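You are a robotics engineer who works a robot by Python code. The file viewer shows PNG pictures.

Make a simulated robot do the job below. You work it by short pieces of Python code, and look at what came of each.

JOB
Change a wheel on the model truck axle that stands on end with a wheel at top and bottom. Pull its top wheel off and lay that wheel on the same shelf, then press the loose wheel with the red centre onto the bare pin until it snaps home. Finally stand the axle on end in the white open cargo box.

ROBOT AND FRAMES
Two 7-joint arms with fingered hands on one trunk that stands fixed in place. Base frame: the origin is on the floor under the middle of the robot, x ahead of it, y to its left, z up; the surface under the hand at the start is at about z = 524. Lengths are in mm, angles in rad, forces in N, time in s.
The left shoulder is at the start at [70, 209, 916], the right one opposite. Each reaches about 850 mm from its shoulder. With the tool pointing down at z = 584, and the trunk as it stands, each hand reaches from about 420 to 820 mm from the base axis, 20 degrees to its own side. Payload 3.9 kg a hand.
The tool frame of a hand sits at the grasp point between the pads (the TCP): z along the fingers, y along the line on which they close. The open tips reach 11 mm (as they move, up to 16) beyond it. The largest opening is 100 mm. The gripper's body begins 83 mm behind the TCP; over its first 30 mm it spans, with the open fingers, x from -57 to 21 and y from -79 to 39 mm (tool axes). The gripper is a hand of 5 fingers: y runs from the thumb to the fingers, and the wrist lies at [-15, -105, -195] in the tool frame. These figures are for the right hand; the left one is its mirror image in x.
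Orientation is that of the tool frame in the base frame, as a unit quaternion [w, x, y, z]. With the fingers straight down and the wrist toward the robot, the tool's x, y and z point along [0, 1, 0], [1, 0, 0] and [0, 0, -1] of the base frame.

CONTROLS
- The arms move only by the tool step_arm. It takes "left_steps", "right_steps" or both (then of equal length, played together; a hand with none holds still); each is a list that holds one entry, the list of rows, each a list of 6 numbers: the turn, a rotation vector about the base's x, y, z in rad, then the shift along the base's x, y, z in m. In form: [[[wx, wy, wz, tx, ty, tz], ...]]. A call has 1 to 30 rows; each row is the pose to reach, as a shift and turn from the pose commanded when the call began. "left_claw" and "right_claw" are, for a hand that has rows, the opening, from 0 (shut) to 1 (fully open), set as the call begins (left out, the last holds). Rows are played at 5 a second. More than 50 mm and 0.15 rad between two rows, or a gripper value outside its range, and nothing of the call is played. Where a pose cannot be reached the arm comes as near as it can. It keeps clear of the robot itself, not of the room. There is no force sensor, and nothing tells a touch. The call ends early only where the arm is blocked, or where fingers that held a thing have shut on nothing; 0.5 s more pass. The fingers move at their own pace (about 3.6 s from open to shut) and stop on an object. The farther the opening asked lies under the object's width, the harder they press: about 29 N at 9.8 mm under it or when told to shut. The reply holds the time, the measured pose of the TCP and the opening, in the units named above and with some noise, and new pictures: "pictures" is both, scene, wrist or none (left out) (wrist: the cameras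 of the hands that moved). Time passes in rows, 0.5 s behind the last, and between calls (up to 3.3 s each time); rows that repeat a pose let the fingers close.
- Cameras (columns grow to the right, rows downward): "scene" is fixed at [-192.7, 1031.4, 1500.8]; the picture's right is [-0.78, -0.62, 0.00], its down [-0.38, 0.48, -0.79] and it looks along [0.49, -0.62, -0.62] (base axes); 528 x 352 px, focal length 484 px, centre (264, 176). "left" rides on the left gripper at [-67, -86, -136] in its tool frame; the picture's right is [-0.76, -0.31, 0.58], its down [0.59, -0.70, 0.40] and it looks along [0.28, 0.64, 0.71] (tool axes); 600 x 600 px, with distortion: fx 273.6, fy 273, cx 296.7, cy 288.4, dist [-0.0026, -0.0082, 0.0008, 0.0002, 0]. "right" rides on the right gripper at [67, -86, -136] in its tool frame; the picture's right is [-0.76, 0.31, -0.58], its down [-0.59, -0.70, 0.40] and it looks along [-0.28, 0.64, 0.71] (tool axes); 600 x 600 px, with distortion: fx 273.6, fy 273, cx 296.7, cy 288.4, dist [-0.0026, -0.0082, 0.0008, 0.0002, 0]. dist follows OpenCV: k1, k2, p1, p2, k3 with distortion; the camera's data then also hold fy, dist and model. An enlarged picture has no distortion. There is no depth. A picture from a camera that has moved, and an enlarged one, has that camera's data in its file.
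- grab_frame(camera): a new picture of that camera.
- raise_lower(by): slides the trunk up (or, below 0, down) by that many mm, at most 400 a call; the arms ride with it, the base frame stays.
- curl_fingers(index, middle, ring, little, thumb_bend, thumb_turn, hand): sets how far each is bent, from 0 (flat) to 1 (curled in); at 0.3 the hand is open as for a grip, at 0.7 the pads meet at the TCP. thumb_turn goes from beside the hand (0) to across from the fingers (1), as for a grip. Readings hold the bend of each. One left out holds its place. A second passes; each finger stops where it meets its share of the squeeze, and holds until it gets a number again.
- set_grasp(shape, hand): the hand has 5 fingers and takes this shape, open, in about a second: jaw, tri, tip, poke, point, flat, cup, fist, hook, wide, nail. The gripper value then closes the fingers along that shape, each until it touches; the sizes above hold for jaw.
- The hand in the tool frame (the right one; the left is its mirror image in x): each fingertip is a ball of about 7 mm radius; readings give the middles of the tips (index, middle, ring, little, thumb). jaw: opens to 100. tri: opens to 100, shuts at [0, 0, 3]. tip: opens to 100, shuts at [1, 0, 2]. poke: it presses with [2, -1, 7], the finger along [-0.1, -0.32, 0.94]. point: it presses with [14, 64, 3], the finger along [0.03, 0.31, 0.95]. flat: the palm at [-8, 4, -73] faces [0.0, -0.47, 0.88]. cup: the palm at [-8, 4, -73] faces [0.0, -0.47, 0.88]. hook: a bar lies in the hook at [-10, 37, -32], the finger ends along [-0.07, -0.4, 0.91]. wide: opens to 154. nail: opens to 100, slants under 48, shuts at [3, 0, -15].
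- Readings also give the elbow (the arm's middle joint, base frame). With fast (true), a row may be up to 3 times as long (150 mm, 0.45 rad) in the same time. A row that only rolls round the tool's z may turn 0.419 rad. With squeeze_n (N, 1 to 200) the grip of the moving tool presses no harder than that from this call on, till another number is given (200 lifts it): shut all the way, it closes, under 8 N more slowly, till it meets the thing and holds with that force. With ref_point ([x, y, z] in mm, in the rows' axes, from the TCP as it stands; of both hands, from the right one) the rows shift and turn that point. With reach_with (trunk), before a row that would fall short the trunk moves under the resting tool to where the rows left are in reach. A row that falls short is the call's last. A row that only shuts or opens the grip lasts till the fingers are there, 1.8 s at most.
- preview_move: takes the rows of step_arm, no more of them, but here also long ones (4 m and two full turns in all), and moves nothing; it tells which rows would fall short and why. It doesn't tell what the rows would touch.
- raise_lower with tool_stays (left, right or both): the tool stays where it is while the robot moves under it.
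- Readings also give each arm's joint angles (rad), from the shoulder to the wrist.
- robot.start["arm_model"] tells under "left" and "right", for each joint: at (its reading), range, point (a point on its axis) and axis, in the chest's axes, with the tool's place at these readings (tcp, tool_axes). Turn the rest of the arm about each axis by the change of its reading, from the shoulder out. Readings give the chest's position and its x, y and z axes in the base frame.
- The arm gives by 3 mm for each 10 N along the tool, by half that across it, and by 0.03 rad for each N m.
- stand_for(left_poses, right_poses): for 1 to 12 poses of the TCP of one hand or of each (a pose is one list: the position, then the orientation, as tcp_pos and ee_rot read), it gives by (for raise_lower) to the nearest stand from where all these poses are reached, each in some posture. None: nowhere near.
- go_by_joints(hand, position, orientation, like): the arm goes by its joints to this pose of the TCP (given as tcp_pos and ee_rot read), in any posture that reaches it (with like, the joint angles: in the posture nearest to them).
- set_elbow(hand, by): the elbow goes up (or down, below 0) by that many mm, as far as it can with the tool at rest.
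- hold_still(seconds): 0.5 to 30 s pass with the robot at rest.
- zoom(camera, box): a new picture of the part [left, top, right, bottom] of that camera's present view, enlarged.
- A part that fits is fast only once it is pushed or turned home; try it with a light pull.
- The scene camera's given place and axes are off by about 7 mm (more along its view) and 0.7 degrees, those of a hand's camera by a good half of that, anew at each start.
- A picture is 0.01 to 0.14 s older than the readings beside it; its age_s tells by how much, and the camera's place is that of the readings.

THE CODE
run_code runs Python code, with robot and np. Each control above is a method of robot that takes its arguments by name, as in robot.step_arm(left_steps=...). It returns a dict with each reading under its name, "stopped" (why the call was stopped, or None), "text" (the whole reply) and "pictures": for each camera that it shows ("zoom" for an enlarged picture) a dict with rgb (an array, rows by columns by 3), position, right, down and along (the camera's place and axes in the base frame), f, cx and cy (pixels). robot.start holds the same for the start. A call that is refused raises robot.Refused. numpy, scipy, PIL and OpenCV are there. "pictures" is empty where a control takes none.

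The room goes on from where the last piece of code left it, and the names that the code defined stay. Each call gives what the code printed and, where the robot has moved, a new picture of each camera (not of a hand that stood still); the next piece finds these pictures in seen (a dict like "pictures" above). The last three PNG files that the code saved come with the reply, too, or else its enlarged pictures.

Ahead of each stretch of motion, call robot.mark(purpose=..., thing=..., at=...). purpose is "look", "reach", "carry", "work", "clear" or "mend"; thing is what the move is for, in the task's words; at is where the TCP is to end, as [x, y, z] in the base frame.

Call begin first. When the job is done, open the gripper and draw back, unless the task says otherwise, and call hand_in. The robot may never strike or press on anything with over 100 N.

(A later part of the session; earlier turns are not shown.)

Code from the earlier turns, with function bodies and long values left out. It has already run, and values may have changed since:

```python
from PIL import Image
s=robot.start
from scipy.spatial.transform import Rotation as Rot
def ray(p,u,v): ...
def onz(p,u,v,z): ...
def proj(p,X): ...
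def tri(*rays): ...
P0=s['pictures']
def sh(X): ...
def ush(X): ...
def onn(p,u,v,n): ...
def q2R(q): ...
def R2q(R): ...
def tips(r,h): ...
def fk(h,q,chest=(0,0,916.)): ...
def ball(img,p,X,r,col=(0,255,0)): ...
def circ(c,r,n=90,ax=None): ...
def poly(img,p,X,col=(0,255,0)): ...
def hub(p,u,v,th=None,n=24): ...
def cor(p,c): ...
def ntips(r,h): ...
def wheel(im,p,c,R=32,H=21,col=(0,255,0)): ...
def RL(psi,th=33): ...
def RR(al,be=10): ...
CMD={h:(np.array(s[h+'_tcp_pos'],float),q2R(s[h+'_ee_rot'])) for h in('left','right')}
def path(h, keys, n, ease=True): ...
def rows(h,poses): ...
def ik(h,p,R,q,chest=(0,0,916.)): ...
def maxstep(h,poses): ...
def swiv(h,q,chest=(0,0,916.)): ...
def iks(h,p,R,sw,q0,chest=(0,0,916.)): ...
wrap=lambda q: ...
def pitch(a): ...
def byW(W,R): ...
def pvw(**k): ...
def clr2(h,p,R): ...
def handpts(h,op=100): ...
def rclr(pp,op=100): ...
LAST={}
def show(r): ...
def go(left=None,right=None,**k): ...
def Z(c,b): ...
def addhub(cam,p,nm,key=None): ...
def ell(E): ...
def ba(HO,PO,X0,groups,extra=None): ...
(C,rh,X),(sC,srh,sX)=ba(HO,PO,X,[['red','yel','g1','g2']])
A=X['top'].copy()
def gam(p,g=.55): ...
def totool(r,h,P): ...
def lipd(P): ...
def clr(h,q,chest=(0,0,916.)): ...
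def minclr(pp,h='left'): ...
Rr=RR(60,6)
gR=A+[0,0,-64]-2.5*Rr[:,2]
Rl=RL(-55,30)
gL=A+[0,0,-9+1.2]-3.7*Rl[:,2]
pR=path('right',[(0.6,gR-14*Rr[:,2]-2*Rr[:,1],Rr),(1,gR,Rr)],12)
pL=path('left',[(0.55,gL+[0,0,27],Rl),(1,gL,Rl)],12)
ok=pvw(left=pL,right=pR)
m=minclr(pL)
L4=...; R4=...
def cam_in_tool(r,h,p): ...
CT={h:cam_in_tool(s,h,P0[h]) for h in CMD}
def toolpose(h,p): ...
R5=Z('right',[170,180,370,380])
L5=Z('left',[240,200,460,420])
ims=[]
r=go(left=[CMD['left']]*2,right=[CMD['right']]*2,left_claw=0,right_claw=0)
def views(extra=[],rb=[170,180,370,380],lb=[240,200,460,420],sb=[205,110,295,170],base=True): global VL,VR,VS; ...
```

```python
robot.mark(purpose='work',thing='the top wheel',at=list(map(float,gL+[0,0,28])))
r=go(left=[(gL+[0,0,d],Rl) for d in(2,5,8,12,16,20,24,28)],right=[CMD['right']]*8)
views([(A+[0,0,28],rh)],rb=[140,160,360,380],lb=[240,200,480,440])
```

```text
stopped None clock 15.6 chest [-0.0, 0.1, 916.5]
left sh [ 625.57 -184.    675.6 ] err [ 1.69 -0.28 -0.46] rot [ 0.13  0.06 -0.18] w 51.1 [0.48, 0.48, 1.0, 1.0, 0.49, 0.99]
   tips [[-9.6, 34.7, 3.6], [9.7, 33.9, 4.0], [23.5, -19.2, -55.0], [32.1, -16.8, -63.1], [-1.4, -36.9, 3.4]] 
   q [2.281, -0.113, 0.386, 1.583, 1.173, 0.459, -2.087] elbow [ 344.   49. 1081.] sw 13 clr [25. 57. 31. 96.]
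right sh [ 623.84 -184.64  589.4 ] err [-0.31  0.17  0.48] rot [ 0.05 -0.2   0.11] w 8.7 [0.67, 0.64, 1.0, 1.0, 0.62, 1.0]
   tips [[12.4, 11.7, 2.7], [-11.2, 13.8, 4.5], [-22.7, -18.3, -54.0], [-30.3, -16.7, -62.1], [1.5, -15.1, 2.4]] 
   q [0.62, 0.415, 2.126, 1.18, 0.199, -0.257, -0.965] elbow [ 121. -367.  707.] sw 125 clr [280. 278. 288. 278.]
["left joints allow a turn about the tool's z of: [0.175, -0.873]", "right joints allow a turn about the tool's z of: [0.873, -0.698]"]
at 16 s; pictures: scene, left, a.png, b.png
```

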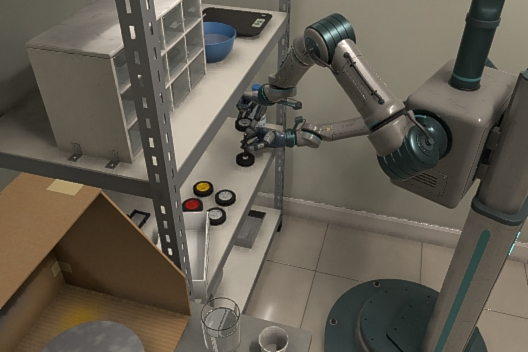

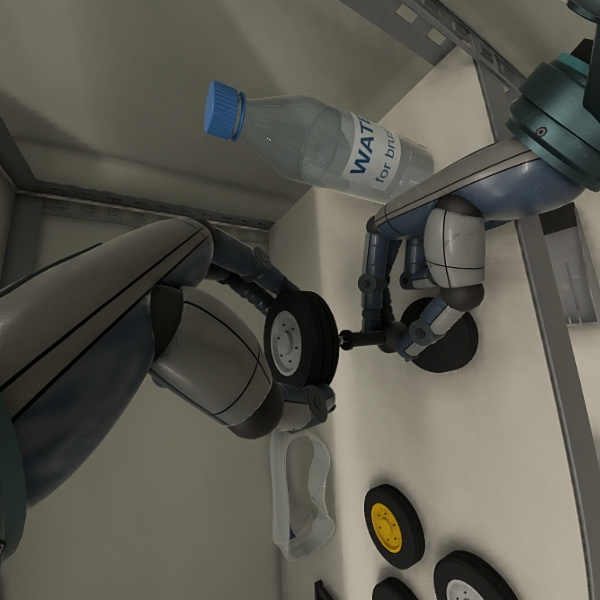

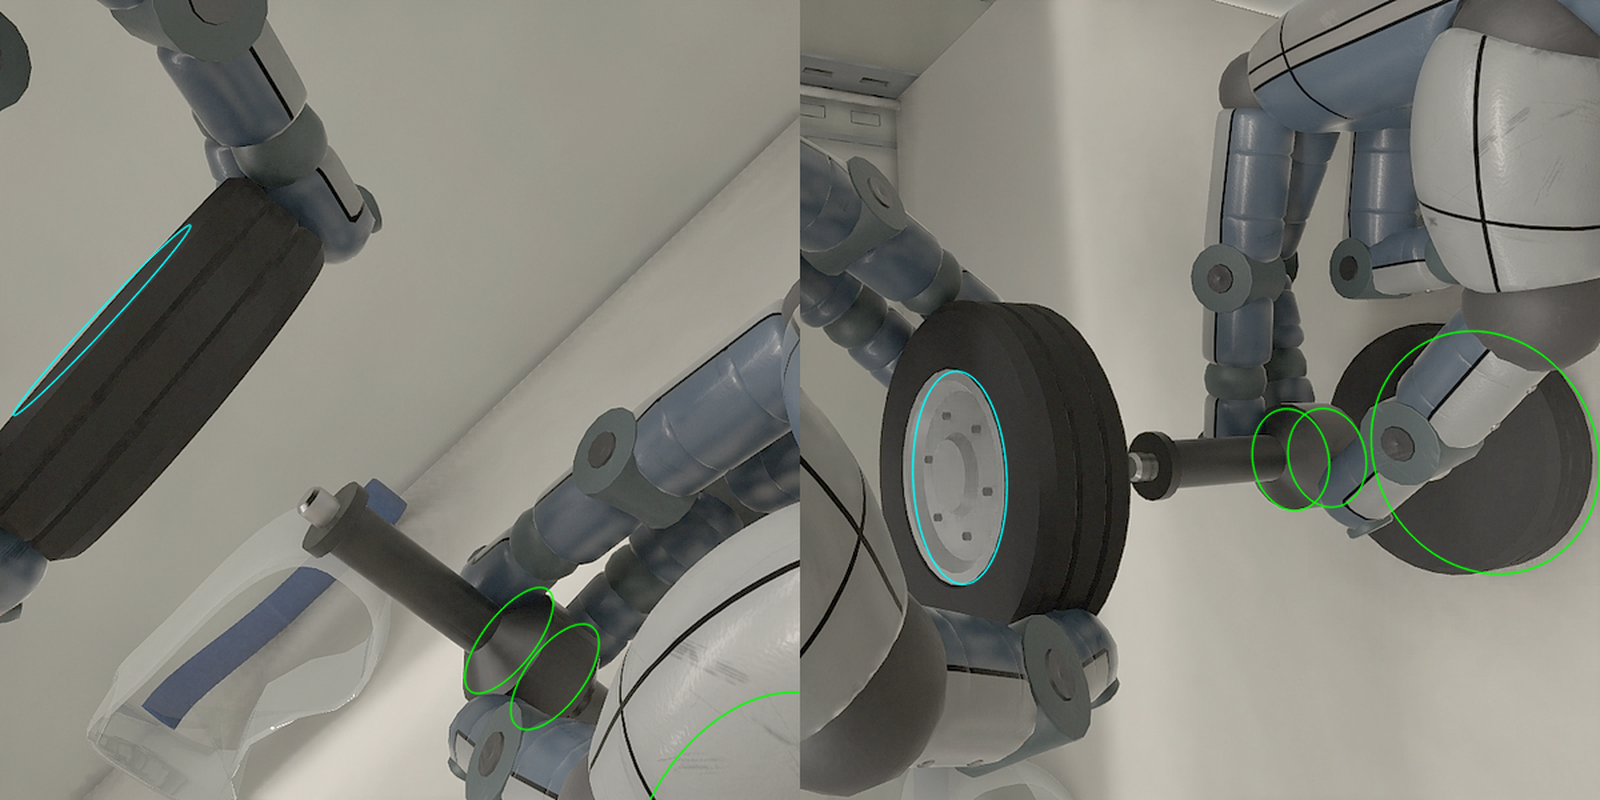

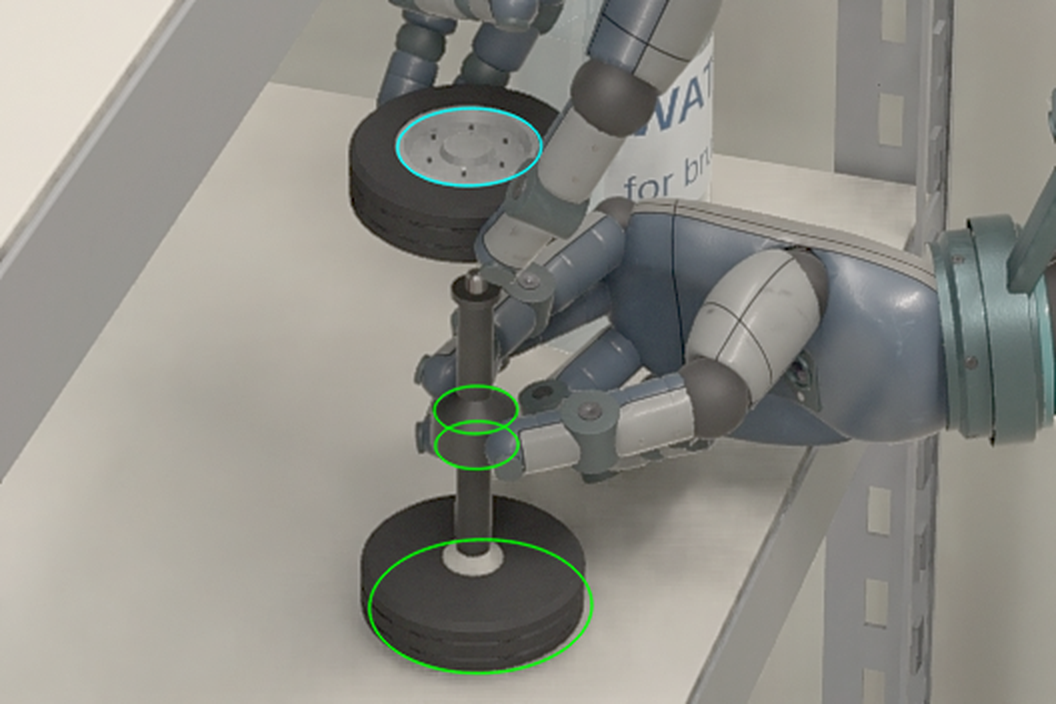

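```python
REF=(VR,VL,VS)
Rlay=RL(-50,30);lay=ush([665,-80,541.6-7.8+0.8])-3.7*Rlay[:,2]
pL=path('left',[(0.35,ush([648,-118,660]),None),(0.8,lay+[0,0,18],Rlay),(1,lay,Rlay)],14)
ok=pvw(left=pL);m=minclr(pL);print(ok,m,maxstep('left',pL))
if ok==['every row is in reach'] and m.min()>15:
    robot.mark(purpose='carry',thing='the top wheel',at=list(map(float,lay)))
    r=go(left=pL)
    views([(ush([665,-80,541.6]),rh),(X['red'],rh)],rb=[140,270,340,470],lb=[240,270,570,600],sb=[170,135,280,215])
```

```text
['every row is in reach'] [21. 56. 21. 95.] (np.float64(27.430437632582773), 0.009699807249604028)
stopped None clock 18.9 chest [-1.6, -1.0, 914.7]
left sh [663.41 -81.78 539.8 ] err [-0.17 -0.59  2.  ] rot [-0.21 -0.21  0.02] w 50.9 [0.49, 0.48, 1.0, 1.0, 0.49, 1.0]
   tips [[-9.6, 34.7, 3.6], [9.7, 33.9, 4.0], [23.5, -19.2, -55.0], [32.1, -16.8, -63.1], [-0.2, -37.6, 4.4]] 
   q [1.922, 0.134, 0.342, 1.51, 0.483, 0.592, -1.714] elbow [409. 101. 986.] sw 23 clr [141. 194.  54. 233.]
right sh [ 624.07 -184.3   591.3 ] err [-0.08  0.51  2.38] rot [-0.04 -0.65  0.24] w 9.8 [0.68, 0.63, 1.0, 1.0, 0.65, 1.0]
   tips [[9.2, 9.7, 3.0], [-4.1, 15.8, 4.0], [-22.7, -18.3, -54.0], [-30.3, -16.7, -62.1], [-1.6, -17.7, 1.9]] 
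   q [0.62, 0.415, 2.129, 1.183, 0.199, -0.258, -0.967] elbow [ 123. -366.  702.] sw 125 clr [281. 279. 289. 277.]
["left joints allow a turn about the tool's z of: [1.571, -1.745]"]
at 19 s; pictures: scene, left, a.png, b.png
```

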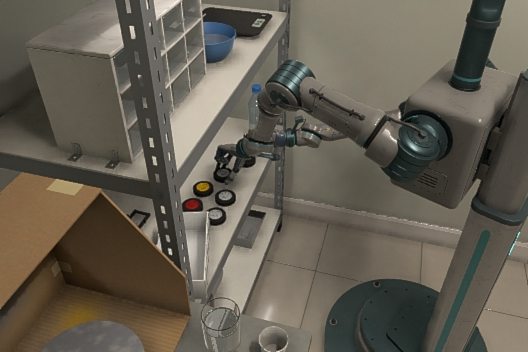

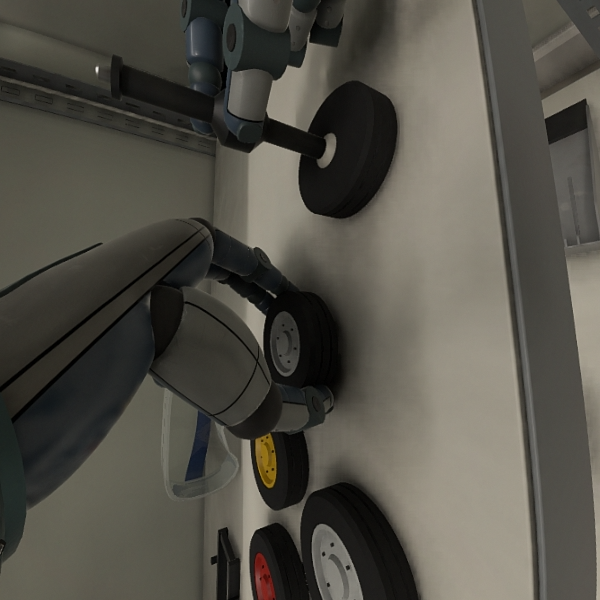

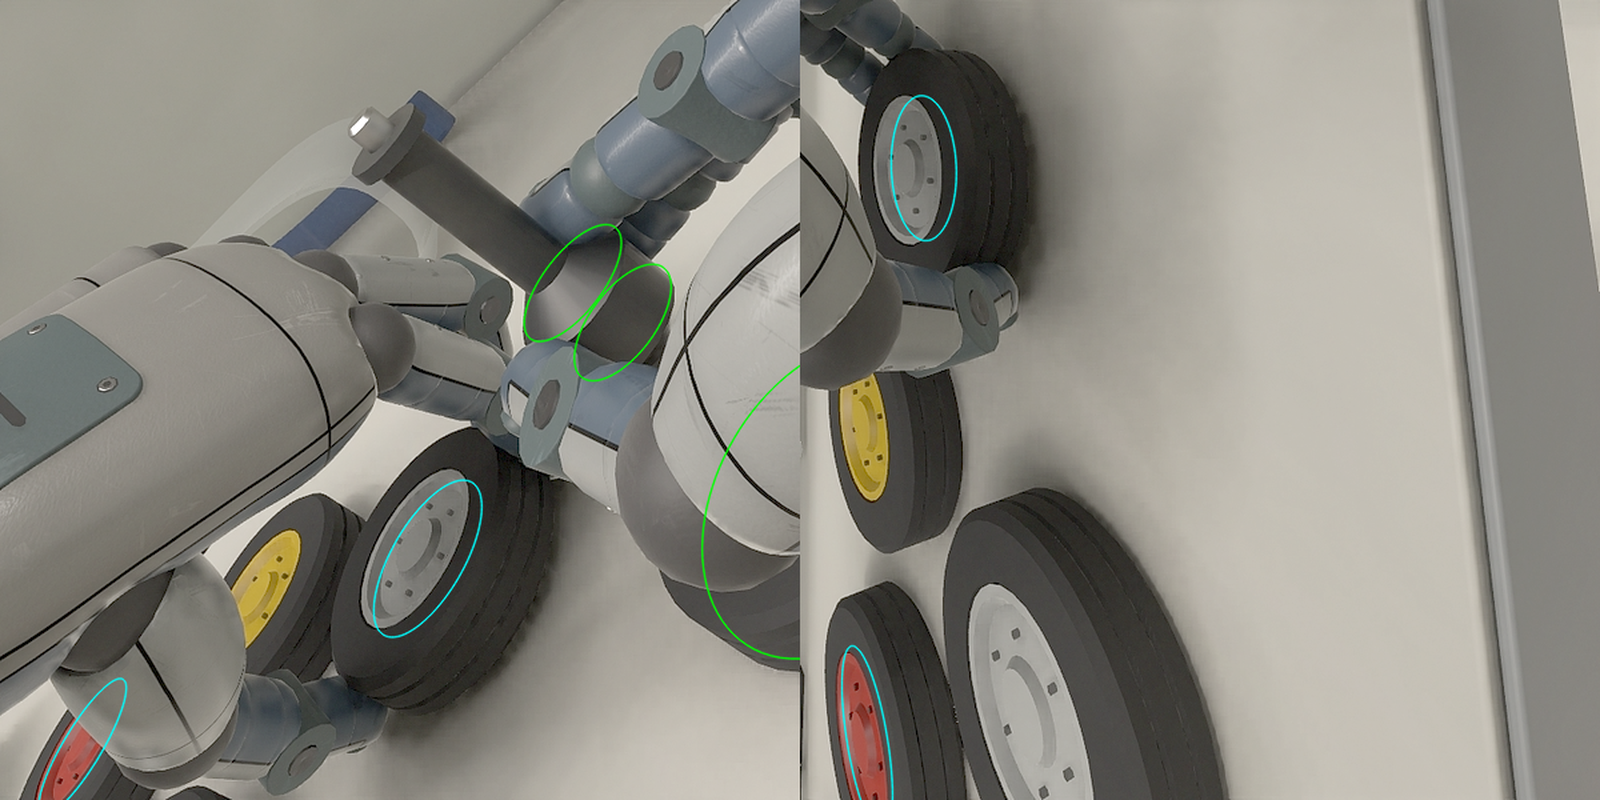

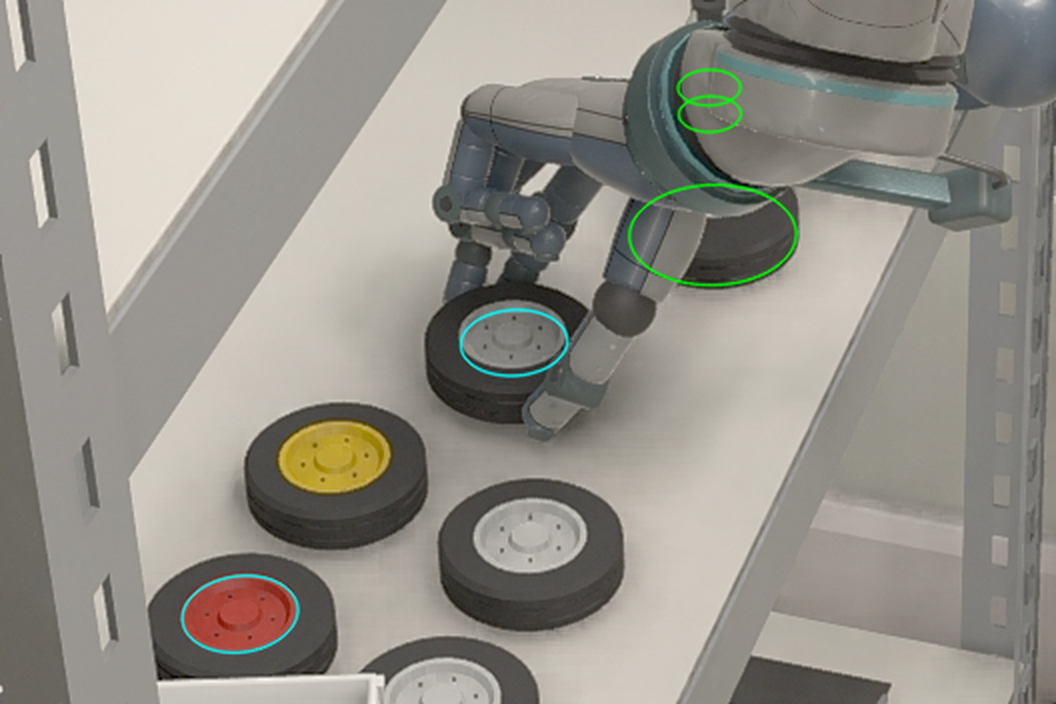

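```python
print(r['text'])
L6=Z('left',[80,0,410,330]);im=gam(L6);q=cor(L6,'left')
for dz,rr in[(-18,6),(-58,11.5),(-70,11.5),(-112,31.7),(-126,31.7)]: poly(im,q,circ(A+[0,0,dz],rr))
Image.fromarray(im).resize((1200,1200)).crop((0,0,1200,850)).save('a.png')
for h,p in(('right',VR),('left',VL)):
    tp,R=toolpose(h,p);print(h,sh(tp-CMD[h][0]),sh(fk(h,r[h+'_joint angles'],r['chest position'])[0]-CMD[h][0]))
```

```text
clock: 18.9
left_tcp_pos: [650.4, 154.2, 539.8]
left_ee_rot: [-0.128, 0.834, 0.486, 0.225]
left_gripper_width: 50.9
left_shape: tri
left_bend: [0.49, 0.48, 1.0, 1.0, 0.49, 1.0]
left_fingertips: [[-9.6, 34.7, 3.6], [9.7, 33.9, 4.0], [23.5, -19.2, -55.0], [32.1, -16.8, -63.1], [-0.2, -37.6, 4.4]]
left_joint angles: [1.922, 0.134, 0.342, 1.51, 0.483, 0.592, -1.714]
left_elbow: [347.9, 236.7, 986.1]
right_tcp_pos: [649.2, 44.4, 591.3]
right_ee_rot: [-0.431, 0.563, 0.482, 0.514]
right_gripper_width: 9.8
right_shape: tri
right_bend: [0.68, 0.63, 1.0, 1.0, 0.65, 1.0]
right_fingertips: [[9.2, 9.7, 3.0], [-4.1, 15.8, 4.0], [-22.7, -18.3, -54.0], [-30.3, -16.7, -62.1], [-1.6, -17.7, 1.9]]
right_joint angles: [0.62, 0.415, 2.129, 1.183, 0.199, -0.258, -0.967]
right_elbow: [242.4, -299.9, 701.7]
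left joints allow a turn about the tool's z of: [1.571, -1.745]
trunk travel left (down, up): [-558.0, 282.0]
chest position: [-1.6, -1.0, 914.7]
chest axes: [[1.0, 0.0001, 0.0011], [-0.0001, 1.0, 0.0], [-0.0011, 0.0, 1.0]]
right [0.57 0.54 2.65] [-1.29 -0.21  2.07]
left [-0.42  0.33  2.76] [-0.34 -1.71 -0.05]
at 19 s; pictures: a.png
```

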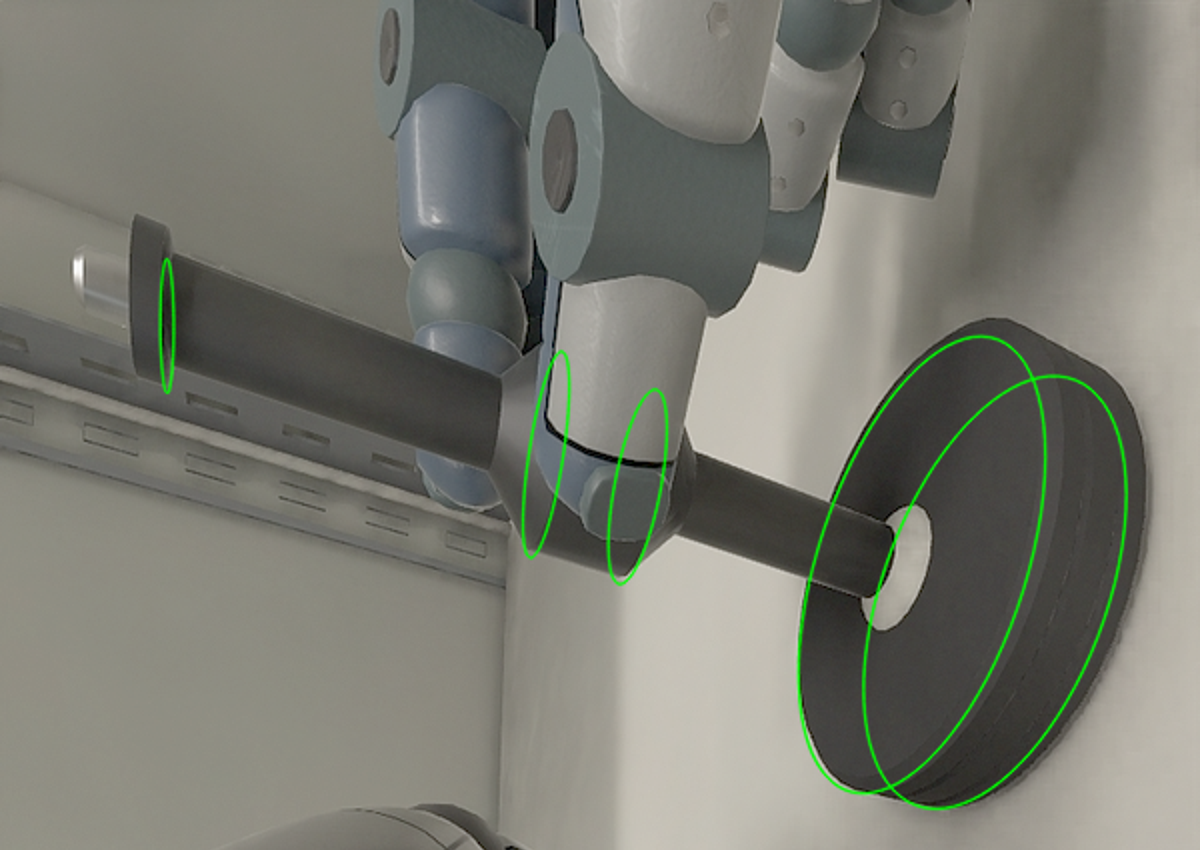

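```python
Rred=RL(-52,26);gRed=X['red']+[0,0,-5.2]-3.7*Rred[:,2]
robot.mark(purpose='clear',thing='the top wheel',at=list(map(float,lay+[0,0,1])))
r=go(left=[CMD['left']],left_claw=0.8)
pL=path('left',[(0.22,lay+ush([0,3,32]),Rlay),(0.5,ush([684,0,580]),None),(0.76,gRed+[0,0,28],Rred),(1,gRed,Rred)],16)
ok=pvw(left=pL);m=minclr(pL);print(ok,m,maxstep('left',pL))
if ok==['every row is in reach'] and m.min()>10 and r['left_gripper_width']>70:
    robot.mark(purpose='reach',thing='the loose wheel with the red centre',at=list(map(float,gRed)))
    r=go(left=pL)
    views([(ush([665,-80,541.6]),rh),(X['red'],rh)],rb=[100,290,340,530],lb=[220,240,440,460],sb=[165,150,265,217])
```

```text
stopped None clock 20.6 chest [-1.2, -1.0, 914.7]
left sh [663.81 -82.99 537.5 ] err [ 0.23 -1.8  -0.3 ] rot [-0.04  0.08  0.04] w 81.2 [0.38, 0.37, 0.94, 0.96, 0.37, 0.99]
   tips [[-8.8, 46.9, 2.8], [9.6, 47.7, 3.6], [23.4, -16.3, -40.3], [32.7, -15.6, -49.4], [-0.2, -49.2, 2.8]] 
   q [1.918, 0.131, 0.34, 1.506, 0.492, 0.588, -1.719] elbow [409. 101. 987.] sw 23 clr [143. 196.  54. 236.]
right sh [ 623.98 -184.26  593.7 ] err [-0.17  0.55  4.78] rot [-0.16 -0.79  0.2 ] w 10.1 [0.69, 0.64, 1.0, 1.0, 0.65, 1.0]
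   tips [[9.2, 9.7, 3.0], [-8.9, 15.1, 4.7], [-22.7, -18.3, -54.0], [-30.3, -16.7, -62.1], [-1.0, -16.2, 2.2]] 
   q [0.618, 0.415, 2.131, 1.183, 0.197, -0.262, -0.97] elbow [ 123. -366.  702.] sw 125 clr [282. 279. 289. 277.]
["left joints allow a turn about the tool's z of: [1.571, -1.745]"]
['every row is in reach'] [ 95. 149.  18. 191.] (np.float64(32.308246398174276), 0.01125671573512348)
stopped None clock 24.3 chest [-1.2, -1.0, 914.7]
left sh [697.17  84.47 539.7 ] err [ 0.39  0.45 -0.02] rot [ 0.06 -0.3   0.1 ] w 81.1 [0.38, 0.37, 0.94, 0.96, 0.37, 0.99]
   tips [[-9.1, 47.4, 2.9], [9.6, 47.7, 3.6], [22.9, -16.9, -41.0], [32.7, -15.6, -49.4], [-0.2, -49.2, 2.8]] 
   q [1.981, 0.661, 0.3, 1.587, 0.117, 0.342, -1.695] elbow [410. 250. 983.] sw 34 clr [136. 191.  33. 234.]
right sh [ 625.08 -185.31  593.4 ] err [ 0.93 -0.5   4.48] rot [-0.31 -1.1   0.1 ] w 13.3 [0.68, 0.64, 1.0, 1.0, 0.65, 1.0]
   tips [[7.0, 10.6, 3.1], [-7.9, 15.4, 3.9], [-22.7, -18.3, -54.0], [-30.3, -16.7, -62.1], [-1.0, -16.2, 2.2]] 
   q [0.618, 0.414, 2.135, 1.182, 0.197, -0.265, -0.974] elbow [ 121. -368.  698.] sw 125 clr [281. 278. 288. 276.]
["left joints allow a turn about the tool's z of: [1.92, -2.967]"]
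at 24 s; pictures: scene, right, left, a.png, b.png
```

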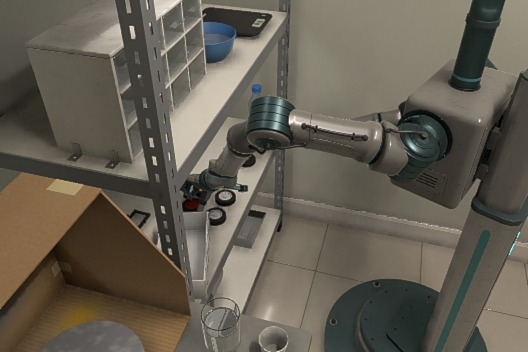

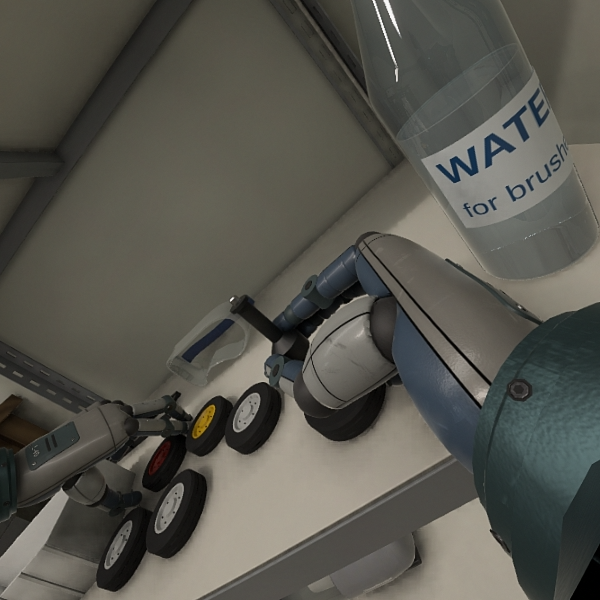

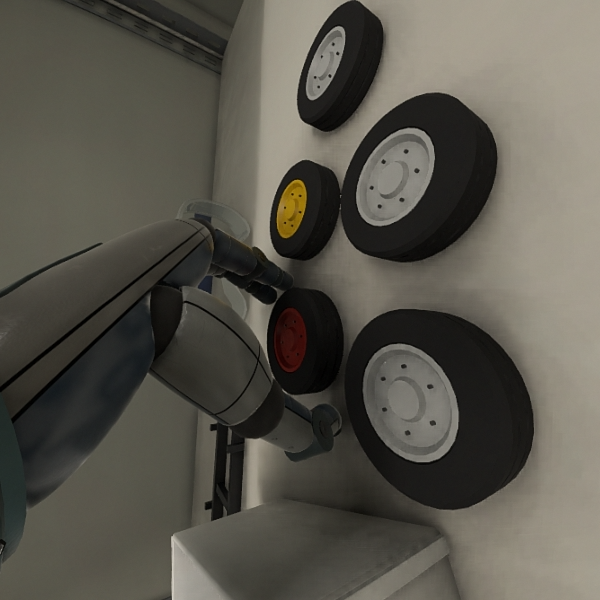

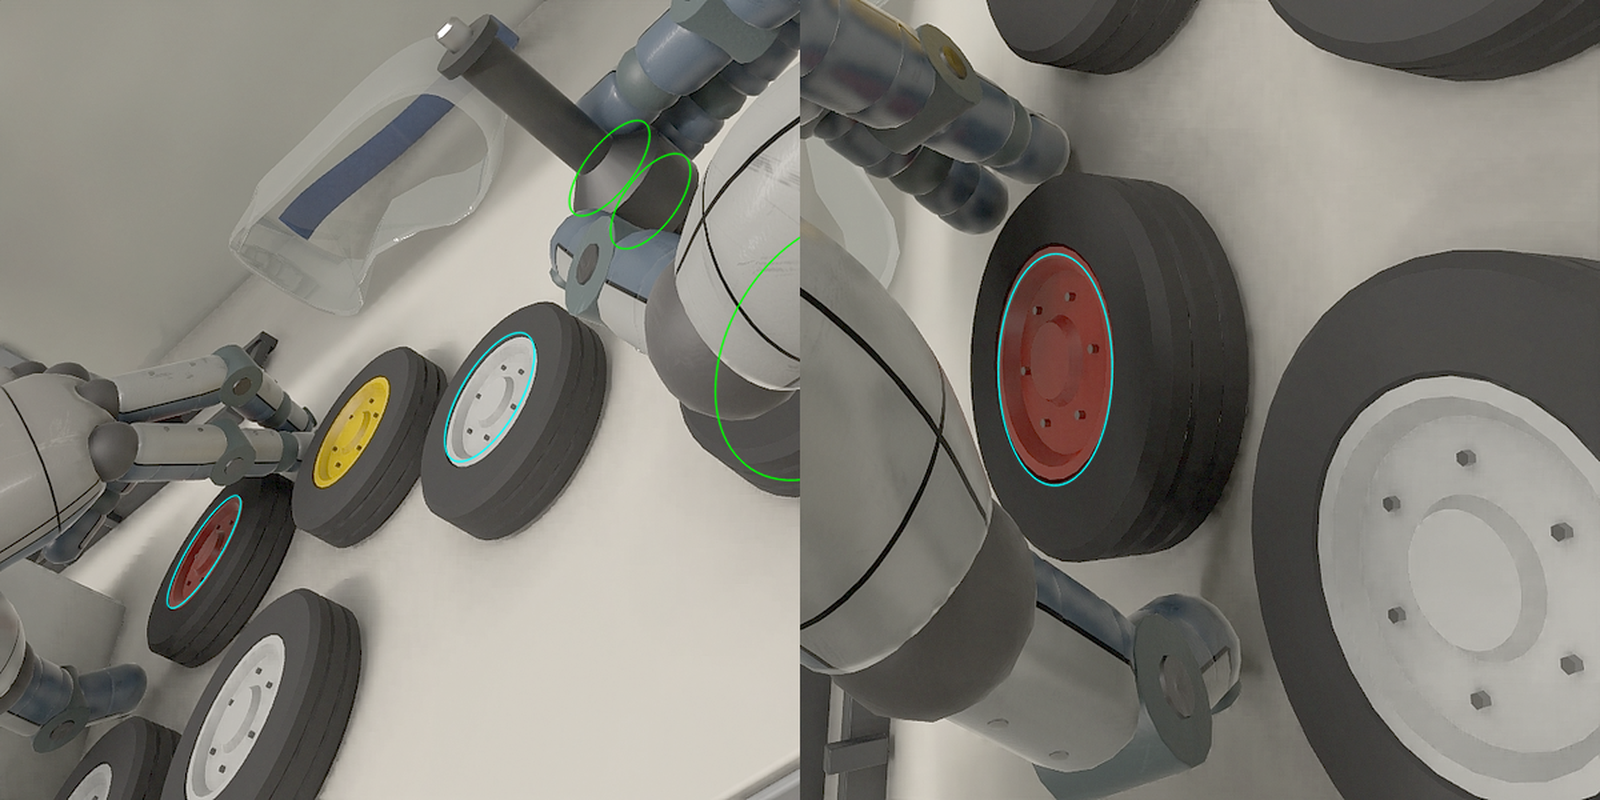

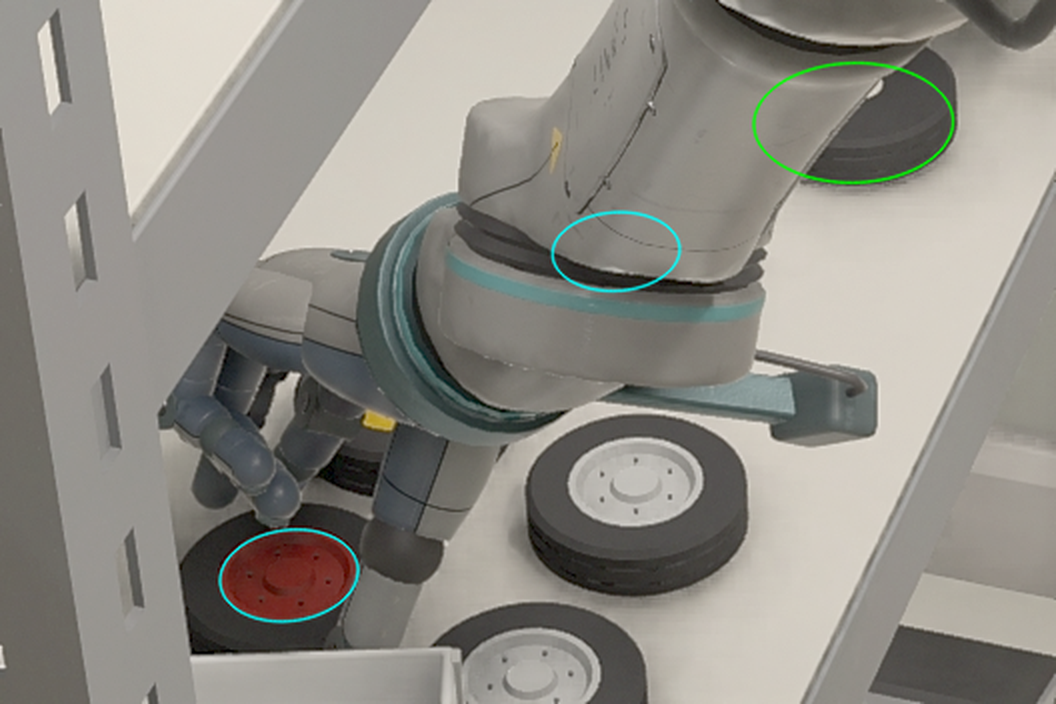

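```python
r=go(left=[CMD['left']]*2,left_claw=0)
Rp=RL(-52,26)
off=gRed-X['red']
home=A+ush([-1.5,-1,0])+off; hov=home+[0,0,15]
pL=path('left',[(0.2,gRed+ush([-2,-2,30]),Rred),(0.55,ush([655,-45,640]),None),(0.78,hov+ush([3,55,1]),Rp),(1,hov,Rp)],18)
pR=path('right',[(1,gR+[0,0,2],Rr)],18)
ok=pvw(left=pL,right=pR);m=minclr(pL);print(ok,m,maxstep('left',pL))
views([(X['red'],rh)],rb=[100,380,240,520],lb=[240,260,400,420],sb=[165,150,265,217])
```

```text
stopped None clock 26.6 chest [-1.2, -1.1, 914.7]
left sh [697.54  83.16 538.  ] err [ 0.76 -0.86 -1.72] rot [ 0.04 -0.19  0.11] w 50.5 [0.49, 0.5, 0.99, 1.0, 0.48, 1.0]
   tips [[-9.8, 31.9, 3.9], [10.3, 32.7, 4.3], [23.1, -18.1, -49.5], [30.6, -18.5, -59.4], [0.2, -40.1, 3.7]] 
   q [1.986, 0.658, 0.297, 1.588, 0.122, 0.34, -1.695] elbow [409. 252. 984.] sw 33 clr [135. 190.  32. 233.]
right sh [ 625.55 -185.48  593.2 ] err [ 1.4  -0.68  4.28] rot [-0.24 -0.82  0.14] w 8.4 [0.68, 0.64, 1.0, 1.0, 0.61, 1.0]
   tips [[11.1, 9.4, 2.9], [-7.9, 15.4, 3.9], [-22.7, -18.3, -54.0], [-30.3, -16.7, -62.1], [1.3, -17.0, 1.5]] 
   q [0.62, 0.414, 2.133, 1.18, 0.197, -0.264, -0.97] elbow [ 124. -367.  703.] sw 125 clr [281. 278. 288. 276.]
["left joints allow a turn about the tool's z of: [1.92, -2.967]"]
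['every row is in reach'] [ 18.  61.  10. 104.] (np.float64(36.47768878793621), 1.3544180565943598e-16)
at 27 s; pictures: scene, right, left, a.png, b.png
```

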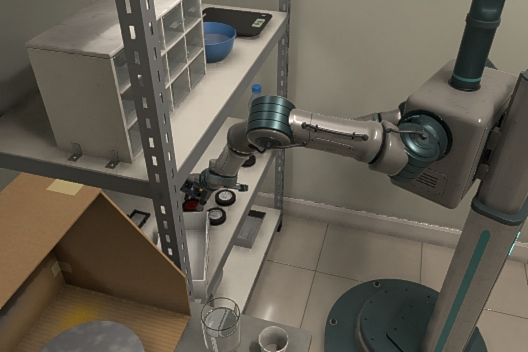

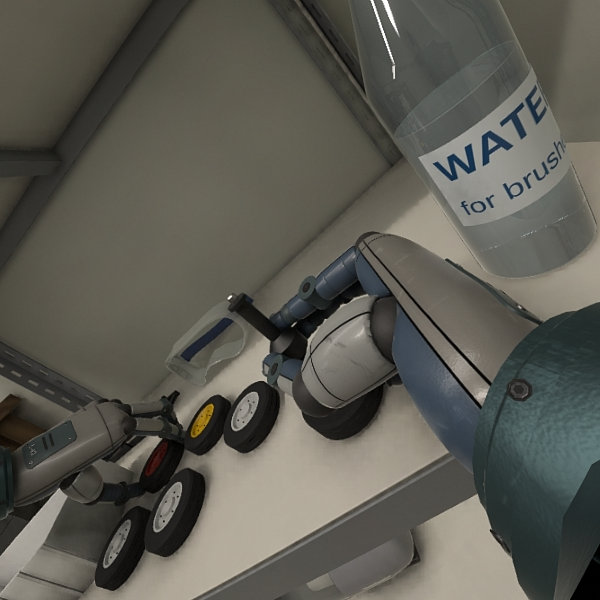

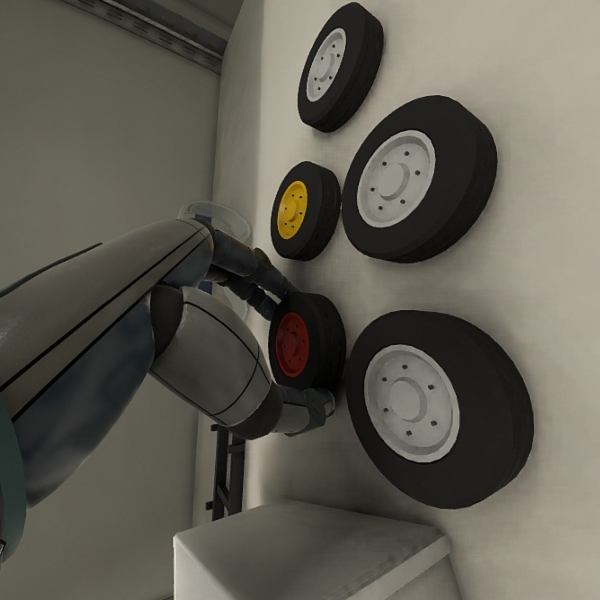

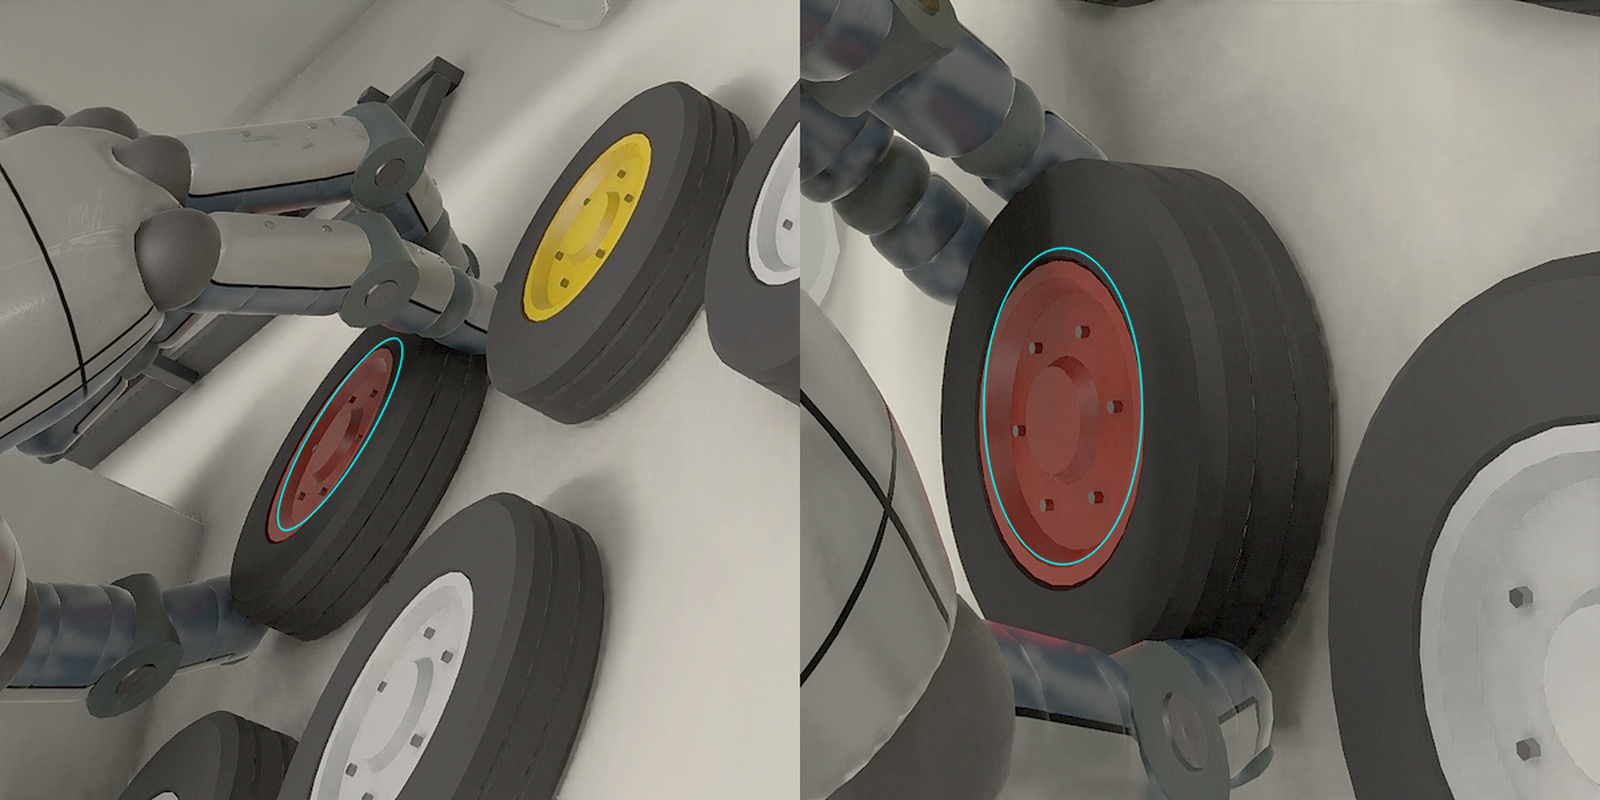

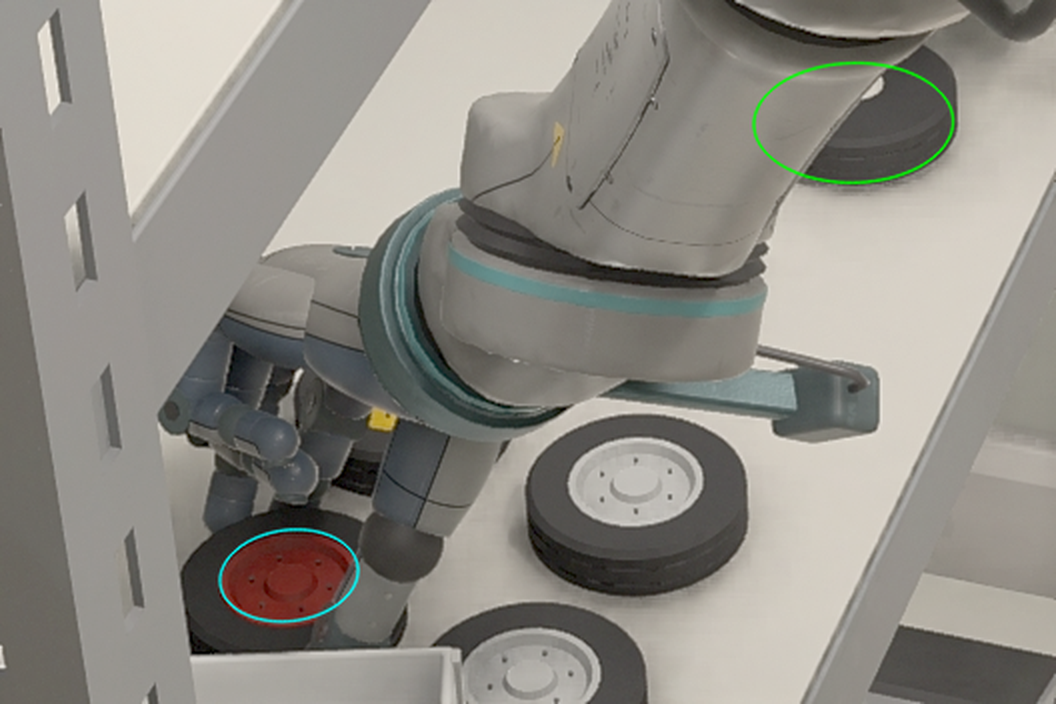

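```python
home=A+ush([-1.5,-1,0])+off+2.5*Rp[:,1]; hov=home+[0,0,14]
pL=path('left',[(0.17,gRed+ush([-5,-2,30]),Rred),(0.5,ush([630,-20,605]),None),(0.76,hov+ush([-6,62,1]),Rp),(1,hov,Rp)],18)
ok=pvw(left=pL,right=pR);m=minclr(pL);print(ok,m,maxstep('left',pL))
if ok==['every row is in reach'] and m.min()>15:
    robot.mark(purpose='carry',thing='the loose wheel with the red centre',at=list(map(float,hov)))
    r=go(left=pL,right=pR)
    views([(A+[0,0,14],rh),(A+[0,0,-15.5],6.5)],rb=[140,190,340,390],lb=[250,230,470,450])
```

```text
['every row is in reach'] [ 26.  63.  21. 105.] (np.float64(36.76705642651871), 1.3980860436836807e-16)
stopped None clock 30.7 chest [-0.8, 0.7, 914.6]
left sh [ 624.1  -186.23  663.9 ] err [-0.05  0.39 -0.88] rot [ 0.04 -0.19  0.11] w 49.7 [0.49, 0.5, 1.0, 1.0, 0.49, 1.0]
   tips [[-9.8, 31.9, 3.9], [7.4, 31.4, 4.2], [22.4, -19.2, -54.8], [32.8, -17.0, -62.9], [0.2, -40.1, 3.7]] 
   q [2.255, -0.136, 0.365, 1.543, 1.286, 0.424, -2.087] elbow [ 346.   38. 1074.] sw 11 clr [ 31.  66.  31. 109.]
right sh [ 624.41 -185.7   593.9 ] err [ 0.25 -0.89  2.98] rot [-0.18 -0.72  0.15] w 8.6 [0.68, 0.65, 1.0, 1.0, 0.61, 1.0]
   tips [[11.1, 9.4, 2.9], [-9.6, 13.4, 3.4], [-22.7, -18.3, -54.0], [-30.3, -16.7, -62.1], [2.1, -17.0, 1.5]] 
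   q [0.621, 0.419, 2.129, 1.189, 0.197, -0.255, -0.969] elbow [ 124. -370.  702.] sw 125 clr [280. 277. 287. 276.]
["left joints allow a turn about the tool's z of: [0.0, -0.698]", "right joints allow a turn about the tool's z of: [0.873, -0.698]"]
at 31 s; pictures: scene, left, a.png, b.png
```

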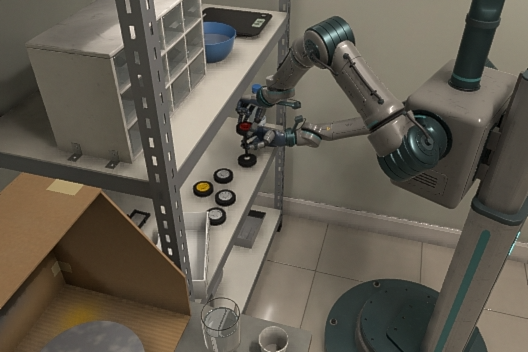

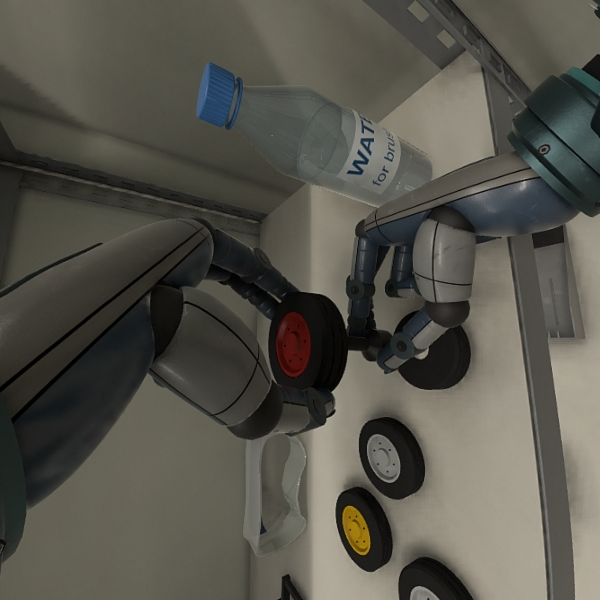

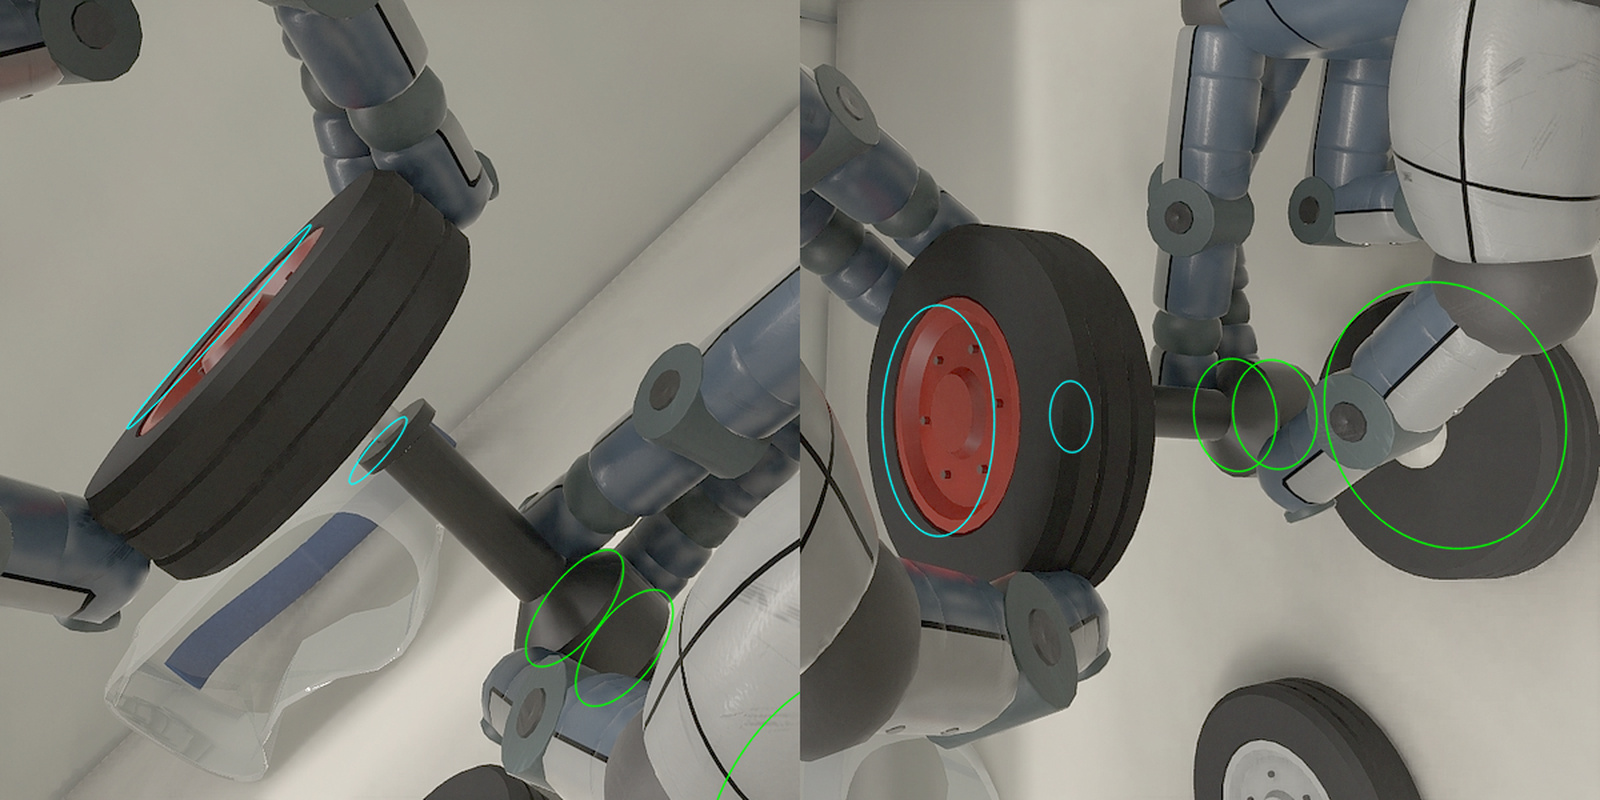

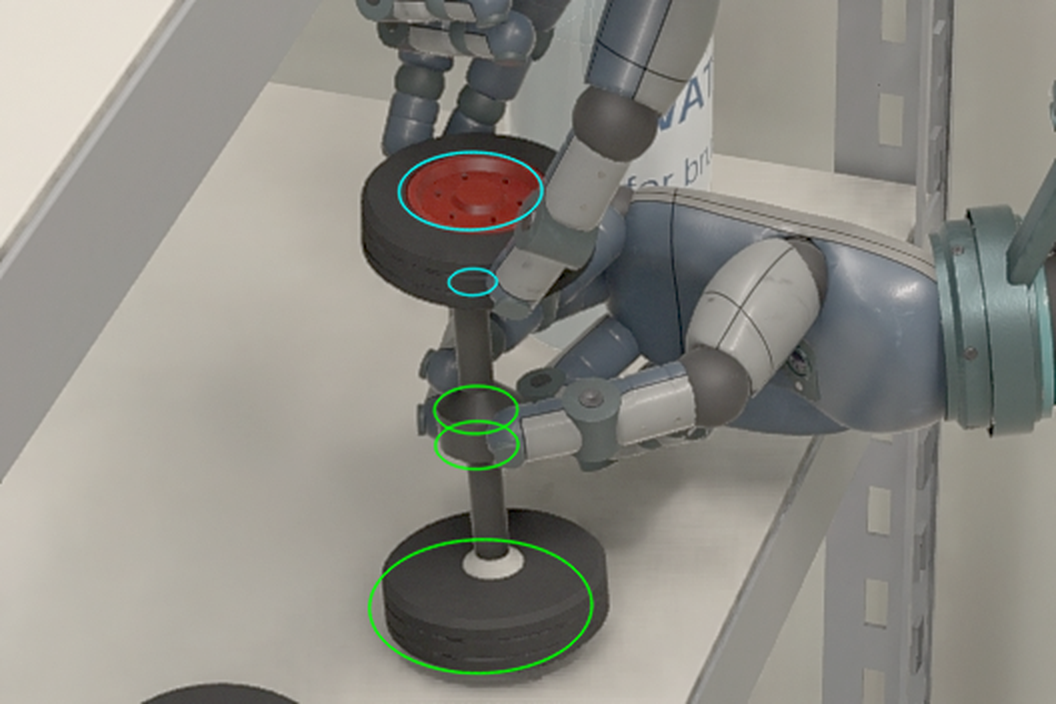

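```python
robot.mark(purpose='mend',thing='the axle',at=list(map(float,CMD['right'][0])))
r=go(right=[CMD['right']],right_claw=0.4)
views([(A+[0,0,14],rh),(A+[0,0,-15.5],6.5)],rb=[140,190,380,430],lb=[255,235,485,465])
```

```text
stopped None clock 32.0 chest [-0.4, 0.7, 914.6]
left sh [ 624.22 -186.48  663.7 ] err [ 0.06  0.14 -1.08] rot [ 0.06 -0.3   0.1 ] w 49.7 [0.49, 0.5, 1.0, 1.0, 0.49, 1.0]
   tips [[-9.8, 31.9, 3.9], [7.4, 31.4, 4.2], [22.4, -19.2, -54.8], [32.8, -17.0, -62.9], [0.2, -40.1, 3.7]] 
   q [2.255, -0.136, 0.365, 1.543, 1.283, 0.424, -2.084] elbow [ 346.   38. 1074.] sw 11 clr [ 31.  66.  31. 108.]
right sh [ 623.73 -185.23  590.7 ] err [-0.43 -0.43 -0.22] rot [ 0.  -0.3 -0. ] w 42.4 [0.54, 0.54, 0.95, 0.97, 0.52, 1.0]
   tips [[7.9, 27.9, 4.8], [-8.6, 27.2, 3.0], [-23.9, -17.2, -41.7], [-32.3, -16.1, -50.4], [0.0, -28.9, 3.3]] 
   q [0.621, 0.422, 2.124, 1.19, 0.199, -0.25, -0.965] elbow [ 121. -369.  704.] sw 125 clr [281. 279. 288. 278.]
["right joints allow a turn about the tool's z of: [0.873, -0.698]"]
at 32 s; pictures: scene, right, a.png, b.png
```

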